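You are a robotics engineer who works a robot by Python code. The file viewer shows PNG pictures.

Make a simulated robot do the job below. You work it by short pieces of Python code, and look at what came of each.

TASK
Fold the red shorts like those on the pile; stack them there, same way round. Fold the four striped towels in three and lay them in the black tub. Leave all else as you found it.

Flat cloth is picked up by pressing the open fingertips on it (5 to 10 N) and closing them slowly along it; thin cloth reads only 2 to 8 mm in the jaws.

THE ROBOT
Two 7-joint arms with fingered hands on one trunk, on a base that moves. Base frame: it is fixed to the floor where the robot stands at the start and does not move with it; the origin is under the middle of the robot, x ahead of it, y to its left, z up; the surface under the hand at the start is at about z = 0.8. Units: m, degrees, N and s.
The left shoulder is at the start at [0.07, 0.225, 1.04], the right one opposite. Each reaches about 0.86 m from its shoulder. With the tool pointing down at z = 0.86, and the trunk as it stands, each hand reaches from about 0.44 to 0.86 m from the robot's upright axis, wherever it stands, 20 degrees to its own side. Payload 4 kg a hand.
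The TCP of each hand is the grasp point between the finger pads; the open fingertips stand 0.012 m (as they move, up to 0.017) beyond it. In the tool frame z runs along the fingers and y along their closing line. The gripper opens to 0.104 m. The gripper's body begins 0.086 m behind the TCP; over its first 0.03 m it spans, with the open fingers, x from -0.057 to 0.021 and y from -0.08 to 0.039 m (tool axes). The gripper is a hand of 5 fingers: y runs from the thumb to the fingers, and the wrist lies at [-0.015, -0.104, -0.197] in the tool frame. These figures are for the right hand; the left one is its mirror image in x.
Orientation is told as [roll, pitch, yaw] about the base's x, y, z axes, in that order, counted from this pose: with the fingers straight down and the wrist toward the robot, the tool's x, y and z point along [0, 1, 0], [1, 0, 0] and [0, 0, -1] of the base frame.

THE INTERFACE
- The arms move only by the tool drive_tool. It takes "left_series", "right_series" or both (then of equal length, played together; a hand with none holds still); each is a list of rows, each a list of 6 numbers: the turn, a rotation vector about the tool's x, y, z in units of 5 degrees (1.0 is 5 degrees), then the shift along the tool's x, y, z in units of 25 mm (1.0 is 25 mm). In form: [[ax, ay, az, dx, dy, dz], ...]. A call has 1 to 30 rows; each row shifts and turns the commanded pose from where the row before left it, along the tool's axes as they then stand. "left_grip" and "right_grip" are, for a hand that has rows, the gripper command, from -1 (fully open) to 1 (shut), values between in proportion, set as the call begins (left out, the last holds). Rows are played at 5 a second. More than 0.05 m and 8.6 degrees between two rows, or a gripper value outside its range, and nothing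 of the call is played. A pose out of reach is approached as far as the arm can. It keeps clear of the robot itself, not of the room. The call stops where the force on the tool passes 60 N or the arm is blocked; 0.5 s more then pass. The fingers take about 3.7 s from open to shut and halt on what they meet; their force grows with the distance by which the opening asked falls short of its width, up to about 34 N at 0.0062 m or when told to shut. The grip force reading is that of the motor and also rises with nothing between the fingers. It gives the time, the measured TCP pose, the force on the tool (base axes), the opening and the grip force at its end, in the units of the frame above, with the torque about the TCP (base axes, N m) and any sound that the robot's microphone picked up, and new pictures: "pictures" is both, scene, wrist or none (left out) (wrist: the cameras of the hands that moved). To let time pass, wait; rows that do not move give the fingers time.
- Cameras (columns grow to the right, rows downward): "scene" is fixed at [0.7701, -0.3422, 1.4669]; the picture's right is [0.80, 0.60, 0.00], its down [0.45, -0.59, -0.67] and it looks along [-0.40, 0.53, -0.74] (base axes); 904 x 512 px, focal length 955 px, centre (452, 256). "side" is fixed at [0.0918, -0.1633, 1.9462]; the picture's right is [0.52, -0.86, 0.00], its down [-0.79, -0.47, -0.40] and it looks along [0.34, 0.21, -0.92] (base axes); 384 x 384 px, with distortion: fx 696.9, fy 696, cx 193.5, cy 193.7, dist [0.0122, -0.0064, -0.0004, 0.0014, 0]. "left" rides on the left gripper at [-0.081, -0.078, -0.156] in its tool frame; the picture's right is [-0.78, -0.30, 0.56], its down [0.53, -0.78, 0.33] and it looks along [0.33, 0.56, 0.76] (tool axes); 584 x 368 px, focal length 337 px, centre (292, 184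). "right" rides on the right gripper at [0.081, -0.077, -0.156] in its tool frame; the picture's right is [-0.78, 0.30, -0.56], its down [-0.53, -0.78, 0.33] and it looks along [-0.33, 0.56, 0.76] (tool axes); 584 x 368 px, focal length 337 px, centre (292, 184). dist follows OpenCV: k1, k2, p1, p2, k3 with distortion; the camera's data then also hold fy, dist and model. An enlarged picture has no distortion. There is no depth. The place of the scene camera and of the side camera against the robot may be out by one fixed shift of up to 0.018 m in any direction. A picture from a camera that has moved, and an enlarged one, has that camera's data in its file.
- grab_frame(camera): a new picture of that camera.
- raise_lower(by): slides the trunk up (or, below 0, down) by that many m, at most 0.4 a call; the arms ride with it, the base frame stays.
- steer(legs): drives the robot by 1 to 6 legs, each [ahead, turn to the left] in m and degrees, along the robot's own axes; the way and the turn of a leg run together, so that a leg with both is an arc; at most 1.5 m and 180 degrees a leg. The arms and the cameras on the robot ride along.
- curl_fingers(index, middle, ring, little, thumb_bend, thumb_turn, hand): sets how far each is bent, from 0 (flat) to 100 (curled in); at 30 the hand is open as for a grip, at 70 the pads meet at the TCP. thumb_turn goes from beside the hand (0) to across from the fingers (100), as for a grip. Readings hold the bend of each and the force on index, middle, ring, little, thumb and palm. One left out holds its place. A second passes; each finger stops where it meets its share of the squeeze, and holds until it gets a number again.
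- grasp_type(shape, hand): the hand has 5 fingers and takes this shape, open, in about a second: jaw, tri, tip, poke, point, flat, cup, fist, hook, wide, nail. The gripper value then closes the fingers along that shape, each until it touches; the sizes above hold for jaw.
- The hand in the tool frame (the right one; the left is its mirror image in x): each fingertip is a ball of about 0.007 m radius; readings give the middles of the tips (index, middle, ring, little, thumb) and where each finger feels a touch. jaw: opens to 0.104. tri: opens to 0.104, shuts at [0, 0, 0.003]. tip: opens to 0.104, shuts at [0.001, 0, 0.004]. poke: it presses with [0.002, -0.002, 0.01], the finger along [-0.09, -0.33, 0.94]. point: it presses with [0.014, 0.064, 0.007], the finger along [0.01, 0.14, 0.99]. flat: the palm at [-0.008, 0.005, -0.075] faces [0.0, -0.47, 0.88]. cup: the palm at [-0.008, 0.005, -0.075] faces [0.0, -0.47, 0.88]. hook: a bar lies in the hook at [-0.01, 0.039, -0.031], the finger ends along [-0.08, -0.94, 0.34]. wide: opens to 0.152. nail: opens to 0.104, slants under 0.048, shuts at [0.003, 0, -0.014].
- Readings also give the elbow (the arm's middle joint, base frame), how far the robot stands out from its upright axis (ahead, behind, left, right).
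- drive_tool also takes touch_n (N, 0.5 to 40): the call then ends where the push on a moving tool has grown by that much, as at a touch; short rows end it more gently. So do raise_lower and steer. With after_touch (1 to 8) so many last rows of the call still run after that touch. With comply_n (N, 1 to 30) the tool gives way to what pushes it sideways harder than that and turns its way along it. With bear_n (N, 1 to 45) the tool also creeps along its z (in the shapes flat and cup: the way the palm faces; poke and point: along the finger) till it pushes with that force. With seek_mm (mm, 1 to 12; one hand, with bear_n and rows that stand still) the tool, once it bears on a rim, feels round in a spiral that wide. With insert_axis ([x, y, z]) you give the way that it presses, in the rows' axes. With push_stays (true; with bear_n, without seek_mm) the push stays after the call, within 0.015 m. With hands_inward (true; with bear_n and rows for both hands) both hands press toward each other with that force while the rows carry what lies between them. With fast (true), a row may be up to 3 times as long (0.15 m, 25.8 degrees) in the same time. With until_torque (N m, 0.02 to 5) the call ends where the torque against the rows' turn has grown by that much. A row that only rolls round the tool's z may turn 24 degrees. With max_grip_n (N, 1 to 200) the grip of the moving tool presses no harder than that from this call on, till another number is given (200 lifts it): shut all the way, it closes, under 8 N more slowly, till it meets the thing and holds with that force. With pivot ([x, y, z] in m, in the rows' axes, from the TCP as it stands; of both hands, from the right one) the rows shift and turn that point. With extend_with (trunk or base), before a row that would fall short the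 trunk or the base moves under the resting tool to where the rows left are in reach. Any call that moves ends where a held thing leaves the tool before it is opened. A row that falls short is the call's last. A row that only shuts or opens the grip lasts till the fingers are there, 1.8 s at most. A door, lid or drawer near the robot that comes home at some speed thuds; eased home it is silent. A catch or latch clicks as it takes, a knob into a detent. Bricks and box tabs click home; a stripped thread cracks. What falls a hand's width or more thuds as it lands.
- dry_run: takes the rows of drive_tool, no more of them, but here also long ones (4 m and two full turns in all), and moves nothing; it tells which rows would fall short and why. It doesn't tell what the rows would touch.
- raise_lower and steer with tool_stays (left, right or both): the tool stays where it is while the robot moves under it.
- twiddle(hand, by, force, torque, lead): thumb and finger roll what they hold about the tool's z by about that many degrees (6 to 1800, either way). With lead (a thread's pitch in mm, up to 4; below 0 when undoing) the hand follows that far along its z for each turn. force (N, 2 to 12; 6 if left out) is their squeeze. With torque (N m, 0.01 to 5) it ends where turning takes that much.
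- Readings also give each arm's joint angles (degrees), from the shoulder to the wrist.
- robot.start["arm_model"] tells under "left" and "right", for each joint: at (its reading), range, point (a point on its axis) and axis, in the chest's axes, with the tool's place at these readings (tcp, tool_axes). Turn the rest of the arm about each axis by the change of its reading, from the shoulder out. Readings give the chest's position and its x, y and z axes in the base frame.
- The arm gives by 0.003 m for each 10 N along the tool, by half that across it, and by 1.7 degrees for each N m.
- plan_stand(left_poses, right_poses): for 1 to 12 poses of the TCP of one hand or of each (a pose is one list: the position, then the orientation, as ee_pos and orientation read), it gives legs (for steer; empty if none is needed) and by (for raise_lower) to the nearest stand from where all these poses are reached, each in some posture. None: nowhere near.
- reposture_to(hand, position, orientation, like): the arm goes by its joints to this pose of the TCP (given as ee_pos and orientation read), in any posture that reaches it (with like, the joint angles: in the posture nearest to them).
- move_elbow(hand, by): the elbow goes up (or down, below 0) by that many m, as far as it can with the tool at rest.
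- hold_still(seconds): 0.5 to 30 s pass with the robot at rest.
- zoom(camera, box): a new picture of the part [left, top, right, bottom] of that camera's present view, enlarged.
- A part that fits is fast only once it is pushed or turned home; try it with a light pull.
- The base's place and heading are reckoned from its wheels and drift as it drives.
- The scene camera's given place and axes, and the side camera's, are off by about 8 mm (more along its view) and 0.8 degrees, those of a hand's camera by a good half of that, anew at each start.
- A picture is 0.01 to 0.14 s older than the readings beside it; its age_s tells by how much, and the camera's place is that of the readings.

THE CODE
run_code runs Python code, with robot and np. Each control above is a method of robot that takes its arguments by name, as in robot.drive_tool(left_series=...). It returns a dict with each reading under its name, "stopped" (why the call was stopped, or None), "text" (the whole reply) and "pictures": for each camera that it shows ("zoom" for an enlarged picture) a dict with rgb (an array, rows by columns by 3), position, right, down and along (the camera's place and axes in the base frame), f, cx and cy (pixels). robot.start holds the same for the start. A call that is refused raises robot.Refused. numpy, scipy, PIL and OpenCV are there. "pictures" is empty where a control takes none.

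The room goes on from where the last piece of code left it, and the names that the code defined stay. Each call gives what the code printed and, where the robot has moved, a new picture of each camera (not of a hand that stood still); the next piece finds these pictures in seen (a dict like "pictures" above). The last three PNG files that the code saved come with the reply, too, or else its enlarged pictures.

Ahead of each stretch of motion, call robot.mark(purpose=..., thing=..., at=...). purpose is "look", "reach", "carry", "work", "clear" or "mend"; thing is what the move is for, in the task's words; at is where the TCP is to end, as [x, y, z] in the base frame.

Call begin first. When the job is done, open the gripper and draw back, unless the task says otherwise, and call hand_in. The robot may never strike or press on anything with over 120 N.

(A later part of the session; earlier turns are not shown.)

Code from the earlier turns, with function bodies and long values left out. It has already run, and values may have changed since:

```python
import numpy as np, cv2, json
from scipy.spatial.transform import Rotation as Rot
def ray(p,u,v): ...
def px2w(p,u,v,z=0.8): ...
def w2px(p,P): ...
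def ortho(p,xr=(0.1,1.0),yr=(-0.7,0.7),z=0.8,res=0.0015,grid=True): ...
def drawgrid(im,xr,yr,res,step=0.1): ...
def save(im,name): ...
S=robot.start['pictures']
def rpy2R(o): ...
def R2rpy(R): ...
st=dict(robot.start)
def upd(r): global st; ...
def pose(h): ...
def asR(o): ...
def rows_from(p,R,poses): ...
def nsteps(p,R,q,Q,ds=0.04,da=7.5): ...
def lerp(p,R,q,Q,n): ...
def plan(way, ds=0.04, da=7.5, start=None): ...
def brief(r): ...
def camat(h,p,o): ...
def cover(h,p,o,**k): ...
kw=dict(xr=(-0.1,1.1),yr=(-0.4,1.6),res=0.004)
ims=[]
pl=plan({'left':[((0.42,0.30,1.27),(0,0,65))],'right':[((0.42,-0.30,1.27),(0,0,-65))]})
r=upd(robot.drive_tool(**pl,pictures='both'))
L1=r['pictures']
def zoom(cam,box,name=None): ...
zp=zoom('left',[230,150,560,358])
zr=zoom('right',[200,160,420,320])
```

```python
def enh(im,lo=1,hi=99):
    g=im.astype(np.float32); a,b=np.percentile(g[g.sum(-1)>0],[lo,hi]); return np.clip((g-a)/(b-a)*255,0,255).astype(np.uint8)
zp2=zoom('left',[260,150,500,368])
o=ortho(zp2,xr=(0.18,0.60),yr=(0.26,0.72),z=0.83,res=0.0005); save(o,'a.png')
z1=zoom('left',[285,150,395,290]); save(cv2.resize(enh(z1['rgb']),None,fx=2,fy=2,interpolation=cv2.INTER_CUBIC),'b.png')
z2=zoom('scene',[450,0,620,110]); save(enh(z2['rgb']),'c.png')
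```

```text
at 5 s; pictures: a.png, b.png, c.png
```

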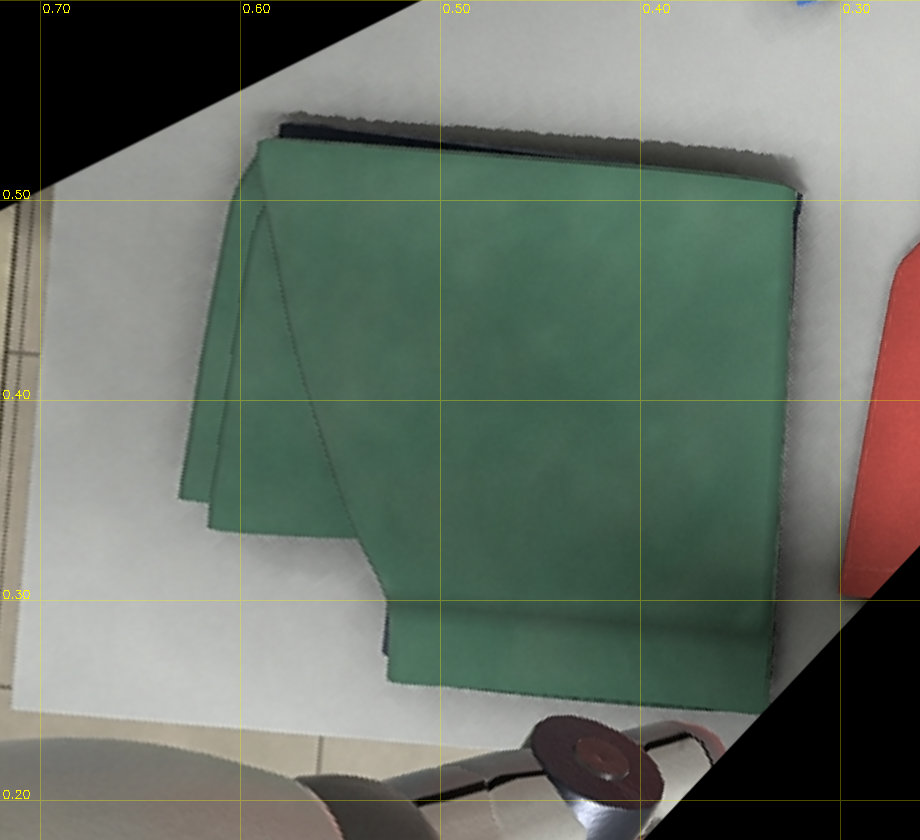

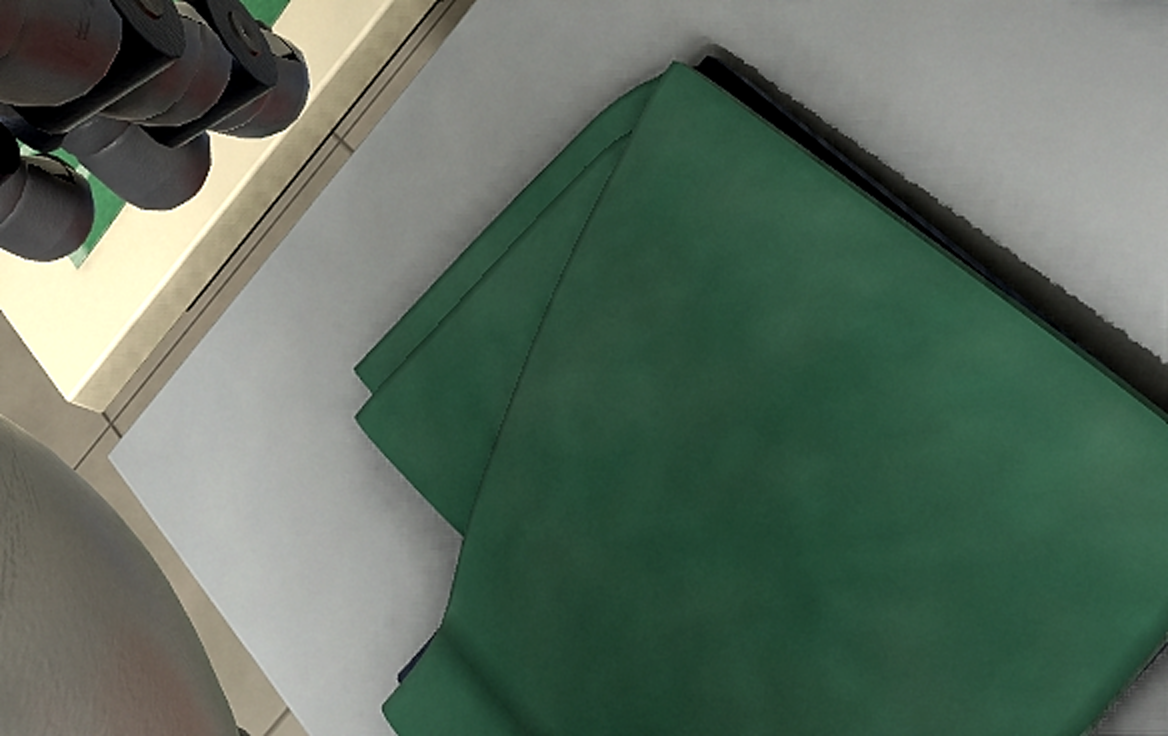

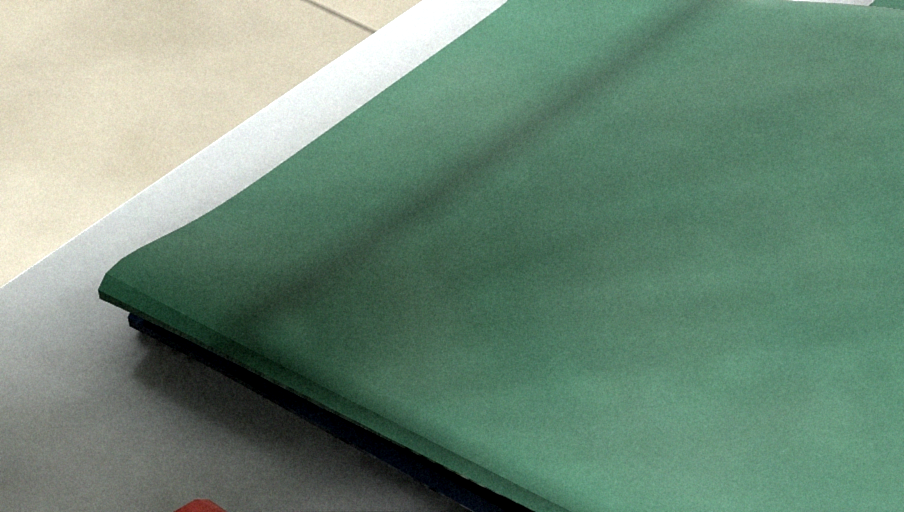

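```python
import time
AM=robot.start['arm_model']
def rotm(a,t):
    a=np.asarray(a,float); a=a/np.linalg.norm(a); K=np.array([[0,-a[2],a[1]],[a[2],0,-a[0]],[-a[1],a[0],0]])
    return np.eye(3)+np.sin(t)*K+(1-np.cos(t))*K@K
def fk(h,q,full=False):
    m=AM[h]; R=np.eye(3); t=np.zeros(3); pts=[]; axs=[]
    for i in range(7):
        p=np.array(m['point'][i]); a=np.array(m['axis'][i])
        pts.append(R@p+t); axs.append(R@a)
        Ri=rotm(a,np.radians(q[i]-m['at'][i])); t=R@(p-Ri@p)+t; R=R@Ri
    P=R@np.array(m['tcp'])+t; Q=R@np.array(m['tool_axes']).T
    return (P,Q,np.array(pts),np.array(axs)) if full else (P,Q)
for h in ('left','right'):
    P,Q,pts,_=fk(h,st[h+'_joint angles'],True); print(P+st['chest position'],R2rpy(Q),pts[3]+st['chest position'])
    print(np.linalg.norm(pts[3]-pts[1]),np.linalg.norm(pts[5]-pts[3]),Q.T@(pts[5]-P),Q.T@(pts[6]-P))
zz=zoom('right',[190,0,420,190]); save(cv2.resize(zz['rgb'],None,fx=2,fy=2,interpolation=cv2.INTER_CUBIC),'a.png')
zz=zoom('right',[350,0,584,170]); save(cv2.resize(zz['rgb'],None,fx=2,fy=2,interpolation=cv2.INTER_CUBIC),'b.png')
zz=zoom('left',[90,0,340,170]); save(cv2.resize(zz['rgb'],None,fx=2,fy=2,interpolation=cv2.INTER_CUBIC),'c.png')
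```

```text
[0.41893322 0.30024422 1.27091199] [-1.05261496e-01 -2.10242869e-02  6.49572623e+01] [0.17609498 0.45348198 1.40439746]
0.3306344121689516 0.31060311804832086 [ 0.01495342 -0.10445007 -0.19722776] [ 0.01496115 -0.07135251 -0.15332592]
[ 0.41889951 -0.30047798  1.27144433] [  0.09003684   0.24551136 -65.18863382] [ 0.17606074 -0.45352536  1.40428831]
0.33058272635142155 0.3106210842484278 [-0.01502599 -0.10436774 -0.19727548] [-0.0150522  -0.07131462 -0.15331517]
at 5 s; pictures: a.png, b.png, c.png
```

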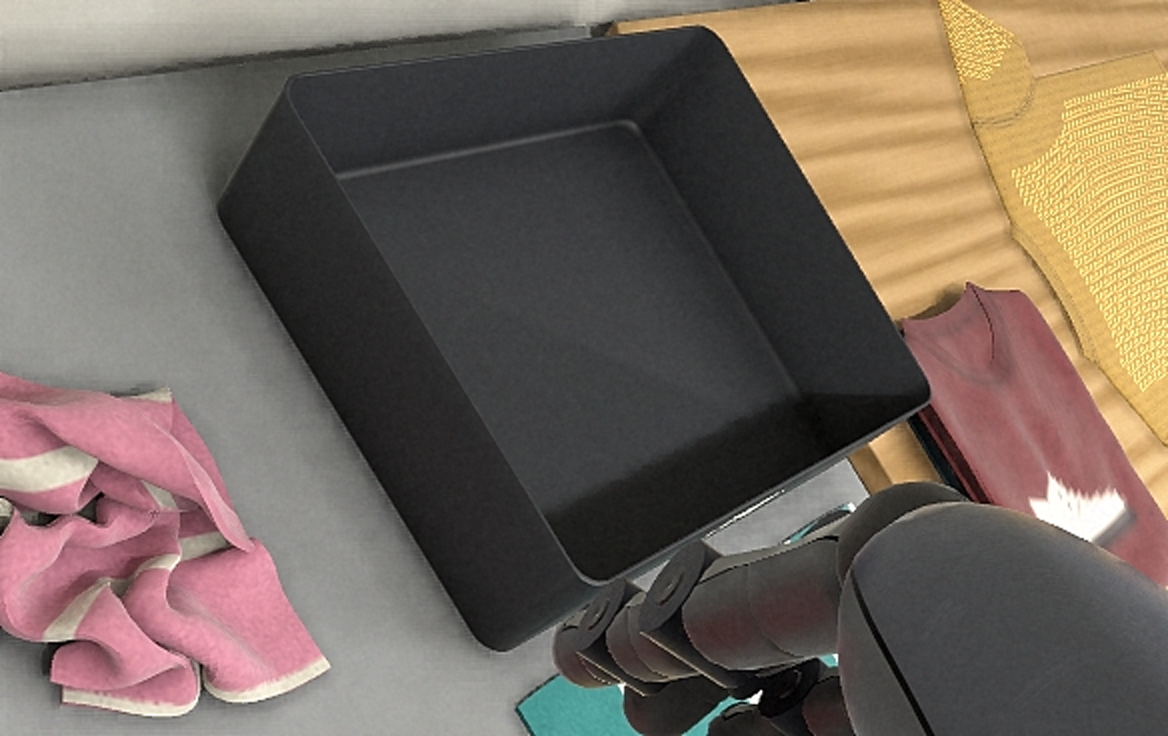

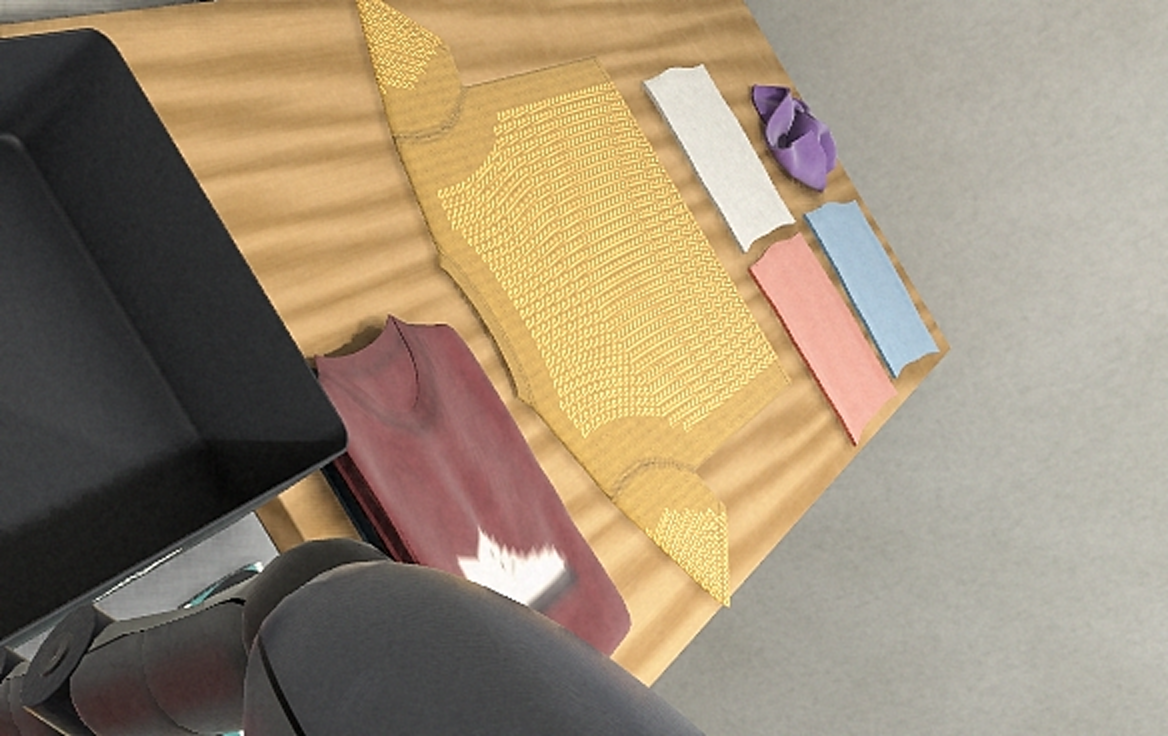

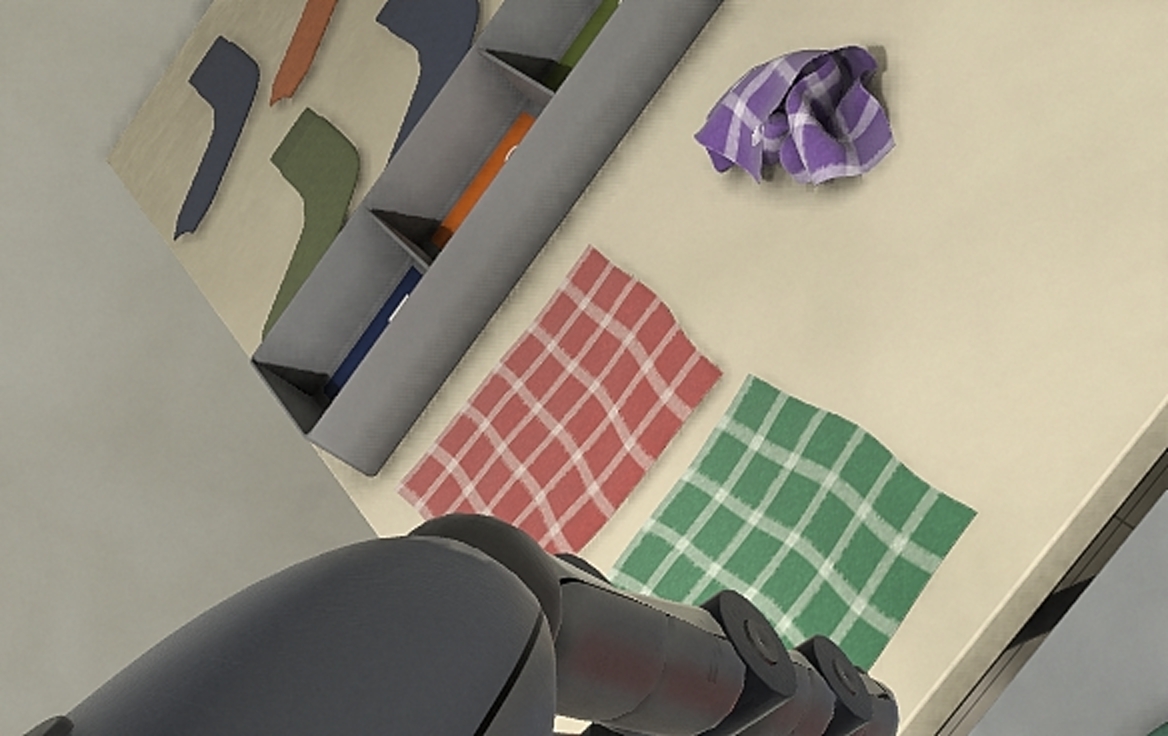

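```python
from scipy.optimize import least_squares
from scipy.spatial import cKDTree
from scipy import ndimage as ndi
def redmask(rgb):
    g=cv2.GaussianBlur(rgb,(0,0),0.8).astype(np.float32)+1
    s=(g[...,0]-g[...,1])/(g[...,0]+g[...,1])
    m=(s>0.2)&(g[...,0]>60)&((g[...,1]-g[...,2])/(g[...,1]+g[...,2])<0.25)&(g[...,2]<g[...,1]*1.25)
    n,lab,stt,_=cv2.connectedComponentsWithStats(m.astype(np.uint8))
    return (lab==1+np.argmax(stt[1:,4]))
def contour(m,rgb,border=4):
    cs,_=cv2.findContours(m.astype(np.uint8),cv2.RETR_EXTERNAL,cv2.CHAIN_APPROX_NONE); c=max(cs,key=len)[:,0].astype(float)
    H,W=m.shape; return c[(c[:,0]>border)&(c[:,0]<W-1-border)&(c[:,1]>border)&(c[:,1]<H-1-border)]
def pxs2w(p,uv,z):
    uv=np.asarray(uv,float); d=np.array(p['along'])+((uv[:,:1]-p['cx'])/p['f'])*np.array(p['right'])+((uv[:,1:]-p['cy'])/p.get('fy',p['f']))*np.array(p['down'])
    o=np.array(p['position']); return o+d*((z-o[2])/d[:,2:])
pics={'sc':L1['scene'],'sd':L1['side'],'l0':S['left'],'r0':S['right'],'l1':L1['left'],'r1':L1['right']}
CT={k:contour(redmask(p['rgb']),p['rgb']) for k,p in pics.items()}
def plotc(cams,z,name):
    im=np.zeros((700,900,3),np.uint8); cols=[(255,255,255),(255,255,0),(0,255,0),(255,0,0),(0,255,255),(255,0,255)]
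    for (k,p),c in zip(cams.items(),cols):
        W=pxs2w(p,CT[k],z)
        for x,y,_ in W:
            r_,c_=int((0.85-x)*1000),int((0.45-y)*1000)
            if 0<=r_<700 and 0<=c_<900: im[r_,c_]=c
    save(drawgrid(im,(0.15,0.85),(-0.45,0.45),0.001),name)
plotc(pics,0.803,'a.png')
# fingertips in the start scene picture
p0,Rl=np.array(robot.start['left_ee_pos']),rpy2R(robot.start['left_orientation'])
tips=p0+np.array(robot.start['left_fingertips'])@Rl.T
uv,_=w2px(S['scene'],tips); print(uv)
im=cv2.resize(S['scene']['rgb'][0:170,620:880],None,fx=4,fy=4,interpolation=cv2.INTER_CUBIC)
for u,v in uv: cv2.circle(im,(int((u-620)*4),int(v*4)),4,(0,255,255),-1)
save(im,'b.png')
```

```text
Traceback (most recent call last):
  File "code10", line 17, in <module>
    pics={'sc':L1['scene'],'sd':L1['side'],'l0':S['left'],'r0':S['right'],'l1':L1['left'],'r1':L1['right']}
                                ~~^^^^^^^^
KeyError: 'side'
at 5 s; pictures: none, as the robot has not moved
```

```python
def grab(cam): return robot.grab_frame(camera=cam)['pictures'][cam]
L1['side']=grab('side')
pics={'sc':L1['scene'],'sd':L1['side'],'l0':S['left'],'r0':S['right'],'l1':L1['left'],'r1':L1['right']}
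CT={k:contour(redmask(p['rgb']),p['rgb']) for k,p in pics.items()}
def plotc(cams,z,name):
    im=np.zeros((700,900,3),np.uint8); cols=[(255,255,255),(255,255,0),(0,255,0),(255,0,0),(0,255,255),(255,0,255)]
    for (k,p),c in zip(cams.items(),cols):
        W=pxs2w(p,CT[k],z)
        for x,y,_ in W:
            r_,c_=int((0.85-x)*1000),int((0.45-y)*1000)
            if 0<=r_<700 and 0<=c_<900: im[r_,c_]=c
    save(drawgrid(im,(0.15,0.85),(-0.45,0.45),0.001),name)
plotc(pics,0.803,'a.png')
p0,Rl=np.array(robot.start['left_ee_pos']),rpy2R(robot.start['left_orientation'])
tips=p0+np.array(robot.start['left_fingertips'])@Rl.T
uv,_=w2px(S['scene'],tips); print(uv)
im=cv2.resize(S['scene']['rgb'][0:170,620:880],None,fx=4,fy=4,interpolation=cv2.INTER_CUBIC)
for u,v in uv: cv2.circle(im,(int((u-620)*4),int(v*4)),4,(0,255,255),-1)
save(im,'b.png')
uv,_=w2px(S['side'],tips); print(uv)
im=cv2.resize(S['side']['rgb'][0:130,60:190],None,fx=6,fy=6,interpolation=cv2.INTER_CUBIC)
for u,v in uv: cv2.circle(im,(int((u-60)*6),int(v*6)),4,(0,255,255),-1)
save(im,'c.png')
```

```text
[[780.81287462 133.94435291]
 [790.44408663 124.2857019 ]
 [801.62280742 109.29426362]
 [812.74647988  78.86265746]
 [648.10920049  72.63311322]]
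[[147.63051327  50.17892626]
 [139.67046864  45.93430281]
 [131.25100832  39.82307466]
 [121.73800396  30.19571771]
 [105.48055253 101.21767559]]
at 5 s; pictures: a.png, b.png, c.png
```

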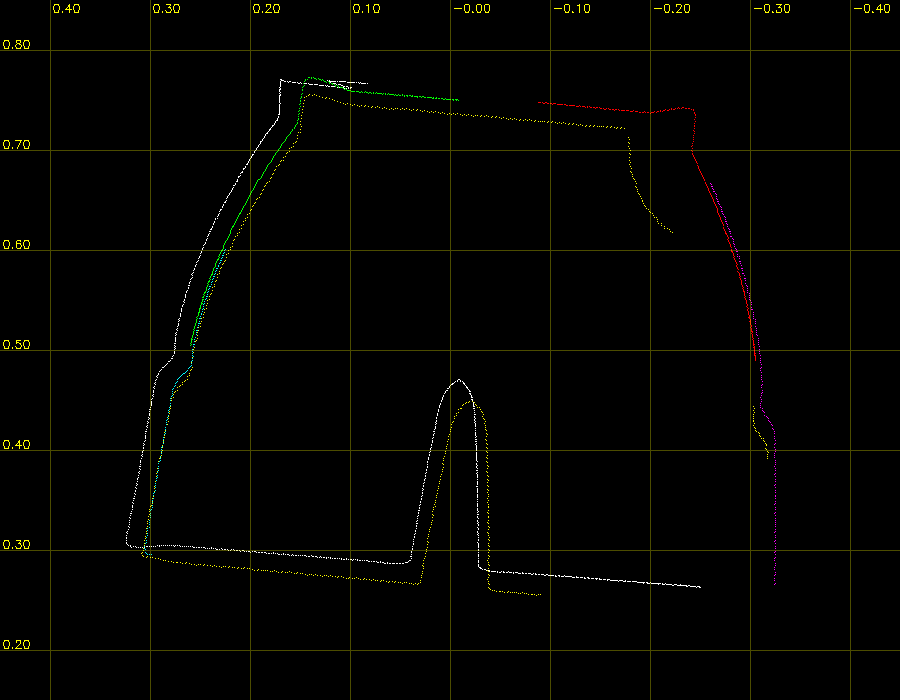

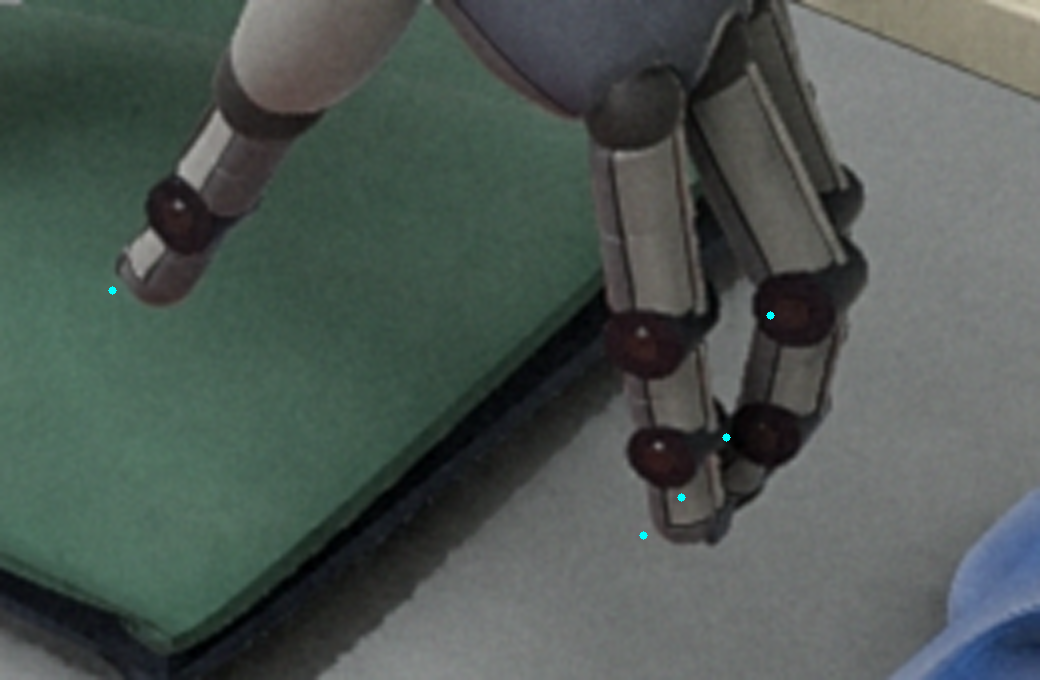

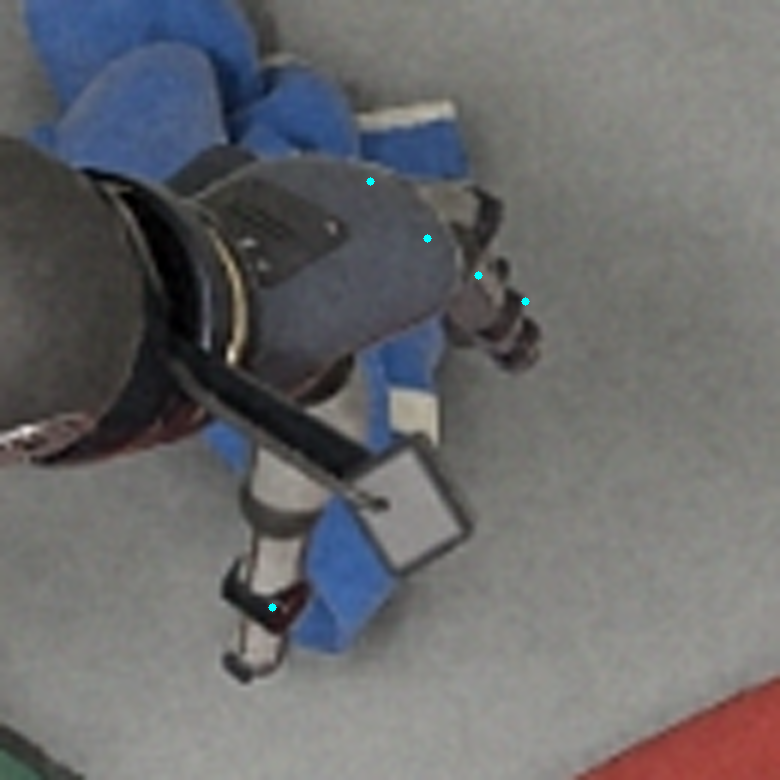

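```python
def corr(p,c):
    # c: 3 shift (cam axes), 3 rot (cam axes, rad)
    M=np.array([p['right'],p['down'],p['along']]).T
    M2=M@Rot.from_rotvec(c[3:]).as_matrix(); q=dict(p)
    q['position']=np.array(p['position'])+M@c[:3]; q['right'],q['down'],q['along']=M2.T; return q
who={'sc':0,'sd':1,'l0':2,'l1':2,'r0':3,'r1':3}
def keep(k):
    W=pxs2w(pics[k],CT[k],0.803); m=np.ones(len(W),bool)
    if k=='sd': m&=~((W[:,1]<-0.17)&(W[:,0]>0.55))
    m&=~((W[:,0]>0.735)&(W[:,1]>0.08)); m&=~((W[:,0]>0.715)&(W[:,1]<-0.19))
    if k=='sc': m&=W[:,0]<0.74
    return CT[k][m]
CK={k:keep(k) for k in pics}
fing=[('sc',tips[4],(660,68)),('sc',tips[0],(791.5,128)),('sd',tips[4],(102.5,109.2)),('sd',tips[0],(145.8,58.3))]
sig=np.array([[.013,.013,.018,.014,.014,.014]]*2+[[.003,.003,.004,.008,.008,.008]]*2)
def worlds(x): return {k:pxs2w(corr(pics[k],x[6*who[k]:6*who[k]+6]),CK[k],x[24])[:,:2] for k in pics}
x=np.zeros(25); x[24]=0.803
pairs=[('sc','sd'),('l0','sd'),('l1','sd'),('r0','sd'),('r1','sd'),('l0','sc'),('l1','sc'),('r0','r1'),('l0','l1')]
for it,thr in enumerate([0.03,0.02,0.012,0.008,0.005,0.004,0.004]):
    W=worlds(x); M=[]
    for a,b in pairs:
        T=cKDTree(W[b]); ia=np.arange(0,len(W[a]),3); d,ib=T.query(W[a][ia]); ok=d<thr
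        for i,j in zip(ia[ok],ib[ok]):
            nb=T.query_ball_point(W[b][j],0.008)
            if len(nb)<5: continue
            X=W[b][nb]-W[b][nb].mean(0)
            if np.linalg.norm(W[b][nb].mean(0)-W[b][j])>0.002: continue
            M.append((a,b,i,j,np.linalg.svd(X)[2][1]))
    def res(x):
        W=worlds(x); r=[(W[a][i]-W[b][j])@n/0.006 for a,b,i,j,n in M]
        for k,P,uv in fing: r+=list((w2px(corr(pics[k],x[6*who[k]:6*who[k]+6]),P)[0]-uv)/(2.5 if k=='sc' else 1.3))
        return np.r_[r,x[:24]/sig.ravel(),(x[24]-0.803)/0.004]
    s=least_squares(res,x,loss='soft_l1',x_scale=0.01); x=s.x
print(len(M),np.round(x[:24].reshape(4,6),4),x[24],np.round(res(x)[len(M):len(M)+8],1))
CORR={'scene':x[0:6],'side':x[6:12],'left':x[12:18],'right':x[18:24]}
def C(p,cam): return corr(p,CORR[cam])
nm={'sc':'scene','sd':'side','l0':'left','l1':'left','r0':'right','r1':'right'}
plotc({k:C(p,nm[k]) for k,p in pics.items()},x[24],'a.png')
```

```text
741 [[-0.0058  0.0032 -0.0078 -0.0005 -0.0085  0.0092]
 [ 0.0051 -0.0045 -0.0121  0.0057  0.0008 -0.0045]
 [-0.0011 -0.0007  0.0012  0.0048 -0.0033 -0.0006]
 [ 0.0021  0.0003 -0.0027 -0.0043 -0.001  -0.0005]] 0.8034903174670169 [-0.  -0.1  0.5 -0.4  0.5 -0.4 -0.5 -0. ]
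at 5 s; pictures: a.png
```

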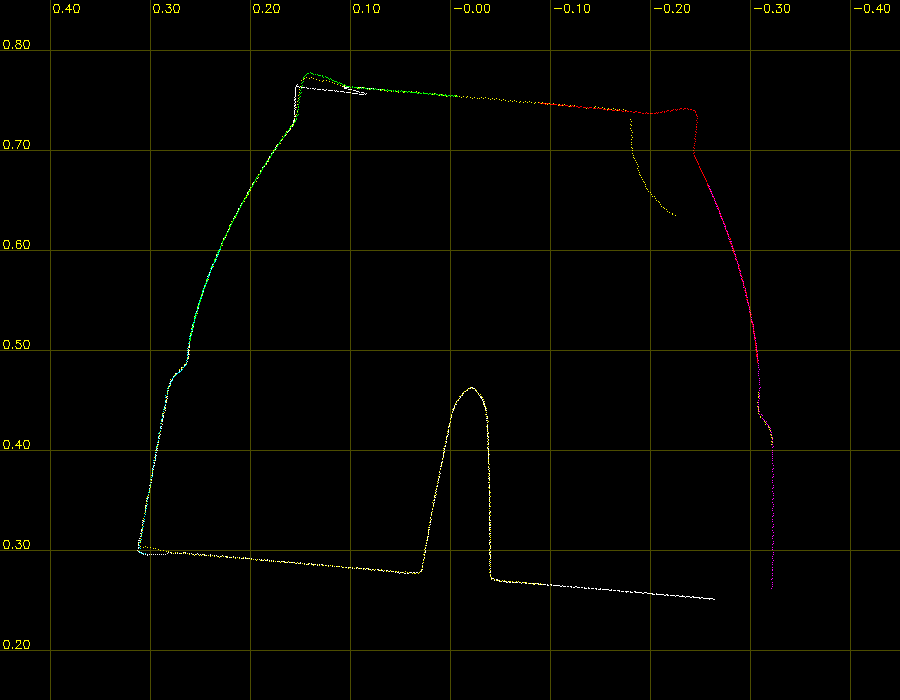

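```python
np.set_printoptions(precision=3,suppress=True,linewidth=160)
for h in ('left','right'):
    P,Q,pts,axs=fk(h,np.zeros(7),True); print(h,P,'\n',Q,'\n',np.c_[pts,axs])
sc=C(L1['scene'],'scene')
print('table edge',px2w(sc,0,359,0.8),px2w(sc,300,155,0.8),px2w(sc,520,5,0.8))
l1=C(L1['left'],'left'); print('table corner',px2w(l1,251,236,0.8))
r1=C(L1['right'],'right')
for z in (0.8,0.9,0.92,0.94,0.96):
    print(z,[px2w(r1,*p,z)[:2] for p in [(229,19),(333,7),(394,102),(302,150)]])
print('bottom',[px2w(r1,*p,0.8)[:2] for p in [(210,54),(281,168)]],'floor',[px2w(r1,*p,0.804)[:2] for p in [(318,31),(362,102)]])
sd=C(grab('side'),'side'); save(ortho(sd,xr=(0,0.6),yr=(-0.3,0.5),z=1.25,res=0.001),'a.png')
save(enh(zoom('scene',[0,0,400,360])['rgb']),'b.png')
```

```text
left [ 0.035  0.21  -0.86 ] 
 [[ 0.     0.799 -0.602]
 [ 1.    -0.    -0.   ]
 [-0.    -0.602 -0.799]] 
 [[ 0.07   0.155  0.     0.    -1.     0.   ]
 [ 0.07   0.225  0.     1.     0.     0.   ]
 [ 0.07   0.225 -0.099 -0.     0.     1.   ]
 [ 0.09   0.225 -0.33  -0.    -1.     0.   ]
 [ 0.07   0.225 -0.429 -0.     0.     1.   ]
 [ 0.07   0.225 -0.64  -0.    -1.     0.   ]
 [ 0.07   0.225 -0.695 -0.     0.     1.   ]]
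right [ 0.035 -0.21  -0.86 ] 
 [[-0.     0.799 -0.602]
 [ 1.     0.    -0.   ]
 [-0.    -0.602 -0.799]] 
 [[ 0.07  -0.155  0.     0.    -1.     0.   ]
 [ 0.07  -0.225  0.    -1.     0.    -0.   ]
 [ 0.07  -0.225 -0.099  0.     0.    -1.   ]
 [ 0.09  -0.225 -0.33   0.    -1.    -0.   ]
 [ 0.07  -0.225 -0.429  0.     0.    -1.   ]
 [ 0.07  -0.225 -0.64   0.    -1.    -0.   ]
 [ 0.07  -0.225 -0.695  0.     0.    -1.   ]]
table edge [ 0.159 -0.205  0.8  ] [0.189 0.142 0.8  ] [0.22  0.503 0.8  ]
table corner [0.24  0.744 0.8  ]
0.8 [array([ 0.842, -0.874]), array([ 0.796, -1.349]), array([ 0.396, -1.335]), array([ 0.451, -0.817])]
0.9 [array([ 0.781, -0.767]), array([ 0.742, -1.167]), array([ 0.406, -1.154]), array([ 0.452, -0.718])]
0.92 [array([ 0.769, -0.745]), array([ 0.732, -1.13 ]), array([ 0.408, -1.118]), array([ 0.453, -0.699])]
0.94 [array([ 0.757, -0.724]), array([ 0.721, -1.093]), array([ 0.41 , -1.082]), array([ 0.453, -0.679])]
0.96 [array([ 0.745, -0.702]), array([ 0.71 , -1.057]), array([ 0.412, -1.046]), array([ 0.453, -0.659])]
bottom [array([ 0.768, -0.749]), array([ 0.445, -0.723])] floor [array([ 0.731, -1.181]), array([ 0.463, -1.161])]
at 5 s; pictures: a.png, b.png
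```

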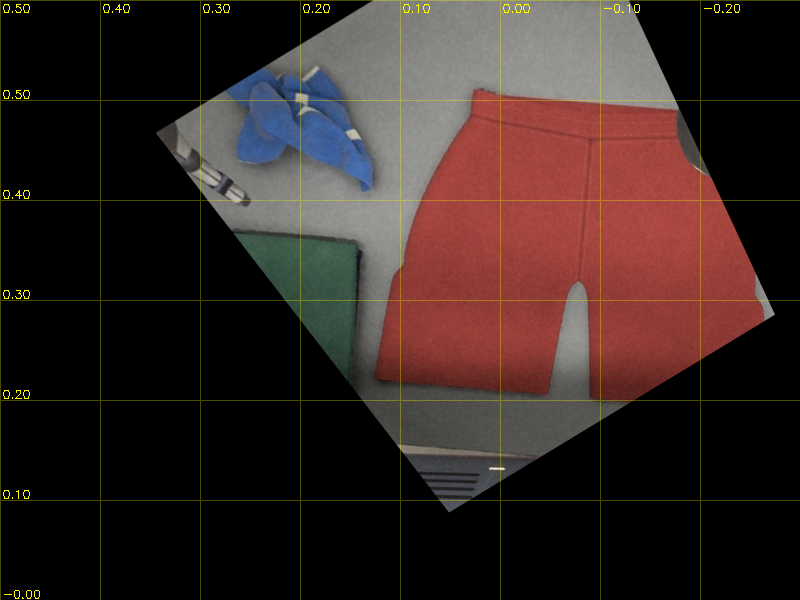

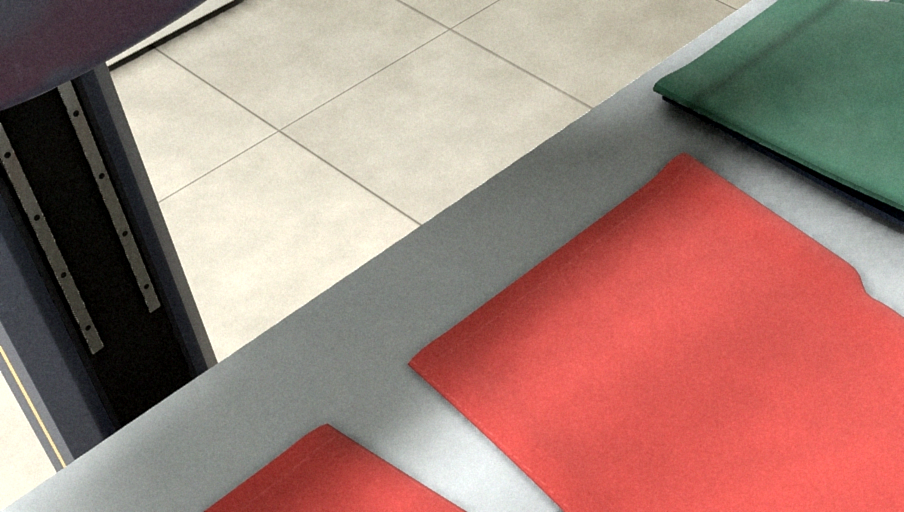

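```python
Rz=lambda a: rotm([0,0,1],np.radians(a))
TZ={h:fk(h,np.zeros(7),True) for h in ('left','right')}
RNG=np.array(AM['left']['range'])
PS=np.radians(np.arange(-180,180,5.))
def ik_all(h,P,Q):
    # P,Q in chest frame. returns q (n,7), elbow (n,3), wrist
    s=1 if h=='left' else -1
    P0,Q0,pts,_=TZ[h]; Sx=np.array([0.07,0.225*s,0]); Rt=Q@Q0.T
    W=P+Rt@(pts[5]-P0); d=np.linalg.norm(W-Sx); a,b=np.hypot(.33,.02),np.hypot(.31,.02)
    c=(d*d-a*a-b*b)/(2*a*b)
    if abs(c)>1: return np.zeros((0,7)),np.zeros((0,3)),W
    q4=np.arccos(c)+np.arctan2(.02,.33)+np.arctan2(.02,.31)
    R4=rotm([0,-1,0],q4); e0=np.array([.02,0,-.33]); w0=e0+R4@np.array([-.02,0,-.31])
    n=(W-Sx)/d; u=np.array([0,0,-1.])-n*(-n[2]); 
    if np.linalg.norm(u)<1e-6: u=np.array([-1.,0,0])
    u/=np.linalg.norm(u); v=np.cross(n,u)*s
    n0=w0/np.linalg.norm(w0); u0=e0-n0*(e0@n0); u0/=np.linalg.norm(u0)
    F0=np.array([n0,u0,np.cross(n0,u0)]).T
    U=np.cos(PS)[:,None]*u+np.sin(PS)[:,None]*v
    F=np.stack([np.tile(n,(len(PS),1)),U,np.cross(n,U)],-1); Rs=F@F0.T
    e=Rot.from_matrix(Rs).as_euler('YXZ',degrees=True)
    Rw=np.transpose(Rs@R4,(0,2,1))@Rt
    w=Rot.from_matrix(Rw).as_euler('ZYZ',degrees=True)
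    wrap=lambda x:(x+180)%360-180
    out=[];E=[]
    for ee in (e,np.c_[wrap(e[:,0]+180),wrap(180-e[:,1]),wrap(e[:,2]+180)]):
        for ww in (w,np.c_[wrap(w[:,0]+180),-w[:,1],wrap(w[:,2]+180)]):
            out.append(np.c_[-ee[:,0],s*ee[:,1],s*ee[:,2],np.full(len(e),np.degrees(q4)),s*ww[:,0],-ww[:,1],s*ww[:,2]]); E.append(Sx+Rs@e0)
    q=np.vstack(out);E=np.vstack(E); ok=((q>=RNG[:,0]+1)&(q<=RNG[:,1]-1)).all(1)
    return q[ok],E[ok],W
import warnings; warnings.filterwarnings('ignore')
for h in ('left','right'):
    P,Q=fk(h,robot.start[h+'_joint angles']); q,E,W=ik_all(h,P,Q); i=np.argmin(np.abs(q-robot.start[h+'_joint angles']).sum(1)); print(len(q),q[i],robot.start[h+'_joint angles'])
def segd(a0,a1,b0,b1,n=7):
    # arrays (...,3); sample a, exact to b
    t=np.linspace(0,1,n); A=a0[...,None,:]+(a1-a0)[...,None,:]*t[:,None]
    d=(b1-b0)[...,None,:]; s=np.clip(((A-b0[...,None,:])*d).sum(-1)/((d*d).sum(-1)+1e-9),0,1)
    return np.linalg.norm(A-b0[...,None,:]-s[...,None]*d,axis=-1).min(-1)
def caps(h,P,Q,E,W):
    s=1 if h=='left' else -1; n=len(E); T=lambda x:np.tile(x,(n,1))
    hb=P+Q@np.array([0.012*s,-0.02,-0.085]); cam=P+Q@np.array([-0.081*s,-0.078,-0.156])
    return [(T([0.07,0.225*s,0]),E,0.055),(E,T(W),0.045),(T(W),T(hb),0.045),(T(hb),T(P+Q@np.array([0.012*s,0,-0.02])),0.045),(T(cam),T(cam+1e-4),0.03)]
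def boxd(a0,a1,lo,hi):
    t=np.linspace(0,1,8); A=a0[:,None]+(a1-a0)[:,None]*t[:,None]
    return np.linalg.norm(np.maximum(0,np.maximum(lo-A,A-hi)),axis=-1).min(-1)
def tochest(base,cz,p,o):
    Rb=Rz(base[2]); return Rb.T@(np.asarray(p,float)-[base[0],base[1],cz]),Rb.T@asR(o)
def arm_opts(h,base,cz,p,o):
    P,Q=tochest(base,cz,p,o); q,E,W=ik_all(h,P,Q)
    if len(q)==0: return None
    ok=q[:,5]<25
    q,E=q[ok],E[ok]
    if len(q)==0: return None
    cp=caps(h,P,Q,E,W); lo,hi=np.array([-.08,-.10,-.14]),np.array([.08,.10,.08])
    cl=np.full(len(q),1.)
    for i,(a0,a1,r) in enumerate(cp):
        if i==0: a0=a0+(a1-a0)*0.45
        cl=np.minimum(cl,boxd(a0,a1,lo,hi)-0.06-r)
    cl=np.minimum(cl,E[:,2]+cz-0.8-0.07)
    return q,E,cp,cl
def pair_clear(base,cz,pl,ol,pr,orr,det=False):
    A=arm_opts('left',base,cz,pl,ol);B=arm_opts('right',base,cz,pr,orr)
    if A is None or B is None: return -1
    M=np.minimum(A[3][:,None],B[3][None,:])
    for a0,a1,ra in A[2]:
        for b0,b1,rb in B[2]:
            M=np.minimum(M,segd(a0[:,None],a1[:,None],b0[None],b1[None])-ra-rb)
    if det:
        i,j=np.unravel_index(M.argmax(),M.shape); return M.max(),A[0][i],B[0][j],A[1][i],B[1][j]
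    return M.max()
TH=-5.0; O=np.array([0.274,-0.005,0])
def sh(u,v,z=0.815): return O+Rz(TH)@np.array([u,v,0])+[0,0,z]
A0,B0,A1,B1=sh(0.43,-0.19),sh(0.045,-0.30),sh(0.43,0.19),sh(0.045,0.30); print(A0,B0,A1,B1)
import itertools
t0=time.time();res_=[]
for bx,by,th,cz in itertools.product([0,0.08],[-0.3,-0.15,0,0.15,0.3],[-60,-40,-20,0,20,40,60],[1.1,1.2,1.3]):
    b=(bx+0.086*by,by,th)
    for opt in (1,2):
        best=[]
        for A,B in ((A0,B0),(A1,B1)):
            m=-1;arg=None
            for yl,yr in itertools.product([-95,-65,85,55],[85,55,-95,-65]):
                c=pair_clear(b,cz,A if opt==1 else B,(0,0,yl),B if opt==1 else A,(0,0,yr))
                if c>m: m,arg=c,(yl,yr)
            best.append((round(m,3),arg))
            if m<0: break
        if len(best)==2: res_.append((min(best[0][0],best[1][0]),opt,np.round(b,2).tolist(),cz,best))
    if time.time()-t0>100: print('cut',b); break
res_.sort(key=lambda r:-r[0])
for r_ in res_[:25]: print(r_)
```

```text
54 [ 78.608  47.624 -46.713 102.835  60.909 -99.423  40.615] [79.9, 48.4, -48.7, 102.8, 61.9, -98.3, 41.2]
56 [ 63.93   53.163 -39.673 113.036  57.643 -96.34   41.994] [63.6, 52.9, -39.2, 113.0, 57.4, -96.6, 41.8]
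[ 0.686 -0.232  0.815] [ 0.293 -0.308  0.815] [0.719 0.147 0.815] [0.345 0.29  0.815]
(np.float64(0.029), 1, [0.08, 0.0, 0.0], 1.1, [(np.float64(0.029), (-65, 85)), (np.float64(0.031), (-95, 85))])
(np.float64(0.021), 1, [0.11, 0.3, -60.0], 1.2, [(np.float64(0.102), (-65, -65)), (np.float64(0.021), (-95, 85))])
(np.float64(0.017), 2, [0.05, -0.3, 60.0], 1.2, [(np.float64(0.017), (-95, 85)), (np.float64(0.091), (55, 85))])
(np.float64(0.017), 2, [0.08, 0.0, 0.0], 1.1, [(np.float64(0.017), (-95, 85)), (np.float64(0.058), (-95, 55))])
(np.float64(0.016), 2, [0.05, -0.3, 60.0], 1.3, [(np.float64(0.016), (-65, 85)), (np.float64(0.075), (55, 55))])
(np.float64(0.01), 2, [0.08, 0.0, 0.0], 1.2, [(np.float64(0.01), (-95, 85)), (np.float64(0.044), (-95, 55))])
(np.float64(0.009), 2, [0.07, -0.15, 20.0], 1.2, [(np.float64(0.009), (-95, 85)), (np.float64(0.048), (-95, 55))])
(np.float64(0.001), 1, [0.09, 0.15, -40.0], 1.2, [(np.float64(0.096), (-65, 85)), (np.float64(0.001), (-95, 85))])
(np.float64(-0.007), 1, [0.09, 0.15, -40.0], 1.3, [(np.float64(0.075), (-65, 85)), (np.float64(-0.007), (-95, 55))])
(np.float64(-0.008), 1, [0.03, 0.3, -60.0], 1.1, [(np.float64(0.101), (-65, -65)), (np.float64(-0.008), (-95, 55))])
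(np.float64(-0.024), 1, [0.11, 0.3, -60.0], 1.1, [(np.float64(0.112), (-65, -65)), (np.float64(-0.024), (-95, 85))])
(np.float64(-0.026), 1, [0.09, 0.15, -20.0], 1.1, [(np.float64(0.033), (-65, 85)), (np.float64(-0.026), (-95, 55))])
(np.float64(-0.028), 1, [0.01, 0.15, -40.0], 1.2, [(np.float64(0.08), (-65, 85)), (np.float64(-0.028), (-95, 55))])
(np.float64(-0.044), 1, [0.09, 0.15, -60.0], 1.3, [(np.float64(0.093), (-95, -65)), (np.float64(-0.044), (-95, 55))])
(np.float64(-0.058), 1, [0.09, 0.15, -60.0], 1.2, [(np.float64(0.107), (-95, 55)), (np.float64(-0.058), (-95, 55))])
(-1, 1, [-0.03, -0.3, -60.0], 1.2, [(np.float64(0.018), (-95, 55)), (-1, None)])
(-1, 1, [-0.03, -0.3, -60.0], 1.3, [(np.float64(0.005), (-95, 55)), (-1, None)])
(-1, 1, [-0.03, -0.3, -40.0], 1.1, [(np.float64(0.056), (-95, 85)), (-1, None)])
(-1, 1, [-0.03, -0.3, -40.0], 1.2, [(np.float64(0.049), (-95, 85)), (-1, None)])
(-1, 1, [-0.03, -0.3, -40.0], 1.3, [(np.float64(0.042), (-95, 55)), (-1, None)])
(-1, 1, [-0.03, -0.3, -20.0], 1.1, [(np.float64(0.074), (-95, 85)), (-1, None)])
(-1, 1, [-0.03, -0.3, -20.0], 1.2, [(np.float64(0.086), (-95, 85)), (-1, None)])
(-1, 1, [-0.03, -0.3, -20.0], 1.3, [(np.float64(0.075), (-65, 55)), (-1, None)])
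(-1, 1, [-0.03, -0.3, 0.0], 1.1, [(np.float64(0.062), (-65, -95)), (-1, None)])
(-1, 2, [-0.03, -0.3, 0.0], 1.1, [(np.float64(0.054), (-95, 55)), (-1, None)])
at 5 s; pictures: none, as the robot has not moved
```

```python
def bear(p,u,v):
    o,d=ray(p,u,v); return o[:2],d[:2]/np.linalg.norm(d[:2])
for a,b,lab in [((2,100),(57,55),'recess'),((50,322),(148,250),'front corners')]:
    o,d1=bear(sc,*a); _,d2=bear(sc,*b)
    # same x, opposite y
    k=-(2*o[1])/(d1[1]/d1[0]+d2[1]/d2[0]); print(lab,o[0]+k,o[1]+k*d1[1]/d1[0])
def Rx(a): return rotm([1,0,0],np.radians(a))
def Ry(a): return rotm([0,1,0],np.radians(a))
def foldpose(u,r,t,yaw0,yaw1,tilt1,hs=1.0):
    # t 0..1 ; mix of circle and triangle
    a=np.pi*t; v=-r*np.cos(a); zc=r*np.sin(a); zt=r-abs(v); z=(0.5*zc+0.5*zt)*hs
    R=Rz(TH)@Rx(-tilt1*max(0,2*t-1))@Rz(-TH)@rpy2R((0,0,yaw0+(yaw1-yaw0)*t))
    return sh(u,v,0.815+z),R
res_=[]
for bx,th,cz in itertools.product([0.07,0.10],[-12,0,12],[1.1,1.16,1.22]):
    b=(bx,0,th)
    for opt in (1,2):
        cs=[]
        for t in (0,0.25,0.5,0.75,1):
            if opt==1: L=foldpose(0.43,0.16,t,-70,-90,20); R_=foldpose(0.05,0.26,t,80,80,0)
            else: R_=foldpose(0.43,0.16,t,80,65,0); L=foldpose(0.05,0.26,t,-95,-95,25)
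            cs.append(pair_clear(b,cz,*L,*R_))
        res_.append((min(cs),opt,b,cz,np.round(cs,3)))
res_.sort(key=lambda r:-r[0])
for r_ in res_[:14]: print(r_)
```

```text
recess -0.025835358253657126 -0.034868439628344905
front corners -0.07309256222134963 -0.07770449726598505
(np.float64(-0.0057506941262999295), 2, (0.07, 0, 0), 1.1, array([ 0.024, -0.006,  0.022,  0.08 ,  0.063]))
(np.float64(-0.0057506941262999295), 2, (0.07, 0, 0), 1.16, array([ 0.031, -0.006,  0.01 ,  0.078,  0.056]))
(np.float64(-0.0057506941262999295), 2, (0.07, 0, 0), 1.22, array([ 0.026, -0.006,  0.01 ,  0.074,  0.042]))
(np.float64(-0.019921516970345873), 2, (0.07, 0, 12), 1.22, array([-0.005, -0.02 ,  0.022,  0.107,  0.087]))
(np.float64(-0.046192502710782006), 2, (0.1, 0, 12), 1.22, array([-0.007, -0.046, -0.008,  0.111,  0.093]))
(-1, 1, (0.07, 0, -12), 1.1, array([ 0.08 , -1.   ,  0.015, -0.007,  0.022]))
(-1, 2, (0.07, 0, -12), 1.1, array([ 0.031,  0.013,  0.006, -1.   , -1.   ]))
(-1, 1, (0.07, 0, -12), 1.16, array([ 0.074, -1.   ,  0.002, -0.007,  0.018]))
(-1, 2, (0.07, 0, -12), 1.16, array([ 0.041,  0.013, -1.   , -1.   , -1.   ]))
(-1, 1, (0.07, 0, -12), 1.22, array([ 0.065, -1.   ,  0.002, -0.007,  0.012]))
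(-1, 2, (0.07, 0, -12), 1.22, array([ 0.048,  0.013, -1.   , -1.   , -1.   ]))
(-1, 1, (0.07, 0, 0), 1.1, array([-1.   , -1.   ,  0.005,  0.007,  0.044]))
(-1, 1, (0.07, 0, 0), 1.16, array([ 0.024, -1.   , -1.   ,  0.007,  0.041]))
(-1, 1, (0.07, 0, 0), 1.22, array([-1.   , -1.   , -1.   ,  0.007, -1.   ]))
at 5 s; pictures: none, as the robot has not moved
```

```python
def dry(way,base=None,dz=0.0,show=400):
    # way: {hand:[(p,R),...]} in world; emulate a different base pose / trunk height
    b0=st['robot x, y, heading']; out={}
    for h,ws in way.items():
        ps=[]
        for p,o in ws:
            p=np.array(p,float);R=asR(o)
            if base is not None:
                T=Rz(b0[2]-base[2]); p=T@(p-[base[0],base[1],0])+[b0[0],b0[1],0]; R=T@R
            ps.append((p-[0,0,dz],R))
        out[h+'_series']=rows_from(*pose(h),ps)
    t=robot.dry_run(**out)['text']
    return '\n'.join(l[:show] for l in t.split('\n') if 'fingertips' not in l)
ts=np.linspace(0,1,11)
for bx,th,dz,yl,uB in [(0.07,0,-0.03,-110,0.055),(0.07,0,0,-110,0.055),(0.06,3,-0.03,-110,0.055),(0.07,0,-0.03,-95,0.06)]:
    Ls=[foldpose(uB,0.26,t,yl,-100,25) for t in ts]; Rs=[foldpose(0.43,0.16,t,80,65,0) for t in ts]
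    print([round(float(pair_clear((bx,0,th),1.19+dz,*l,*r)),3) for l,r in zip(Ls,Rs)])
    L=[((0.50,0.15,1.1),(0,0,-20)),((0.38,-0.15,0.92),(0,0,-95)),(sh(uB,-0.27,0.86),(0,0,yl))]+Ls
    R_=[((0.62,-0.33,1.15),(0,0,0)),((0.68,-0.27,0.95),(0,0,65)),(sh(0.43,-0.17,0.86),(0,0,80))]+Rs
    print(bx,th,dz,yl,dry({'left':L,'right':R_},(bx,0,th),dz))
```

```text
[0.032, 0.03, 0.019, 0.021, 0.025, 0.031, 0.06, 0.084, 0.073, 0.062, 0.056]
0.07 0 -0.03 -110 every row is in reach
[0.029, 0.034, 0.019, 0.021, 0.025, 0.031, 0.06, 0.083, 0.07, 0.058, 0.05]
0.07 0 0 -110 every row is in reach
[0.026, 0.034, 0.025, 0.027, 0.036, 0.045, 0.071, 0.09, 0.079, 0.07, 0.064]
0.06 3 -0.03 -110 every row is in reach
[0.032, 0.024, 0.009, 0.009, 0.016, 0.024, -1.0, 0.084, 0.073, 0.062, 0.056]
0.07 0 -0.03 -95 every row is in reach
at 5 s; pictures: scene, side
```

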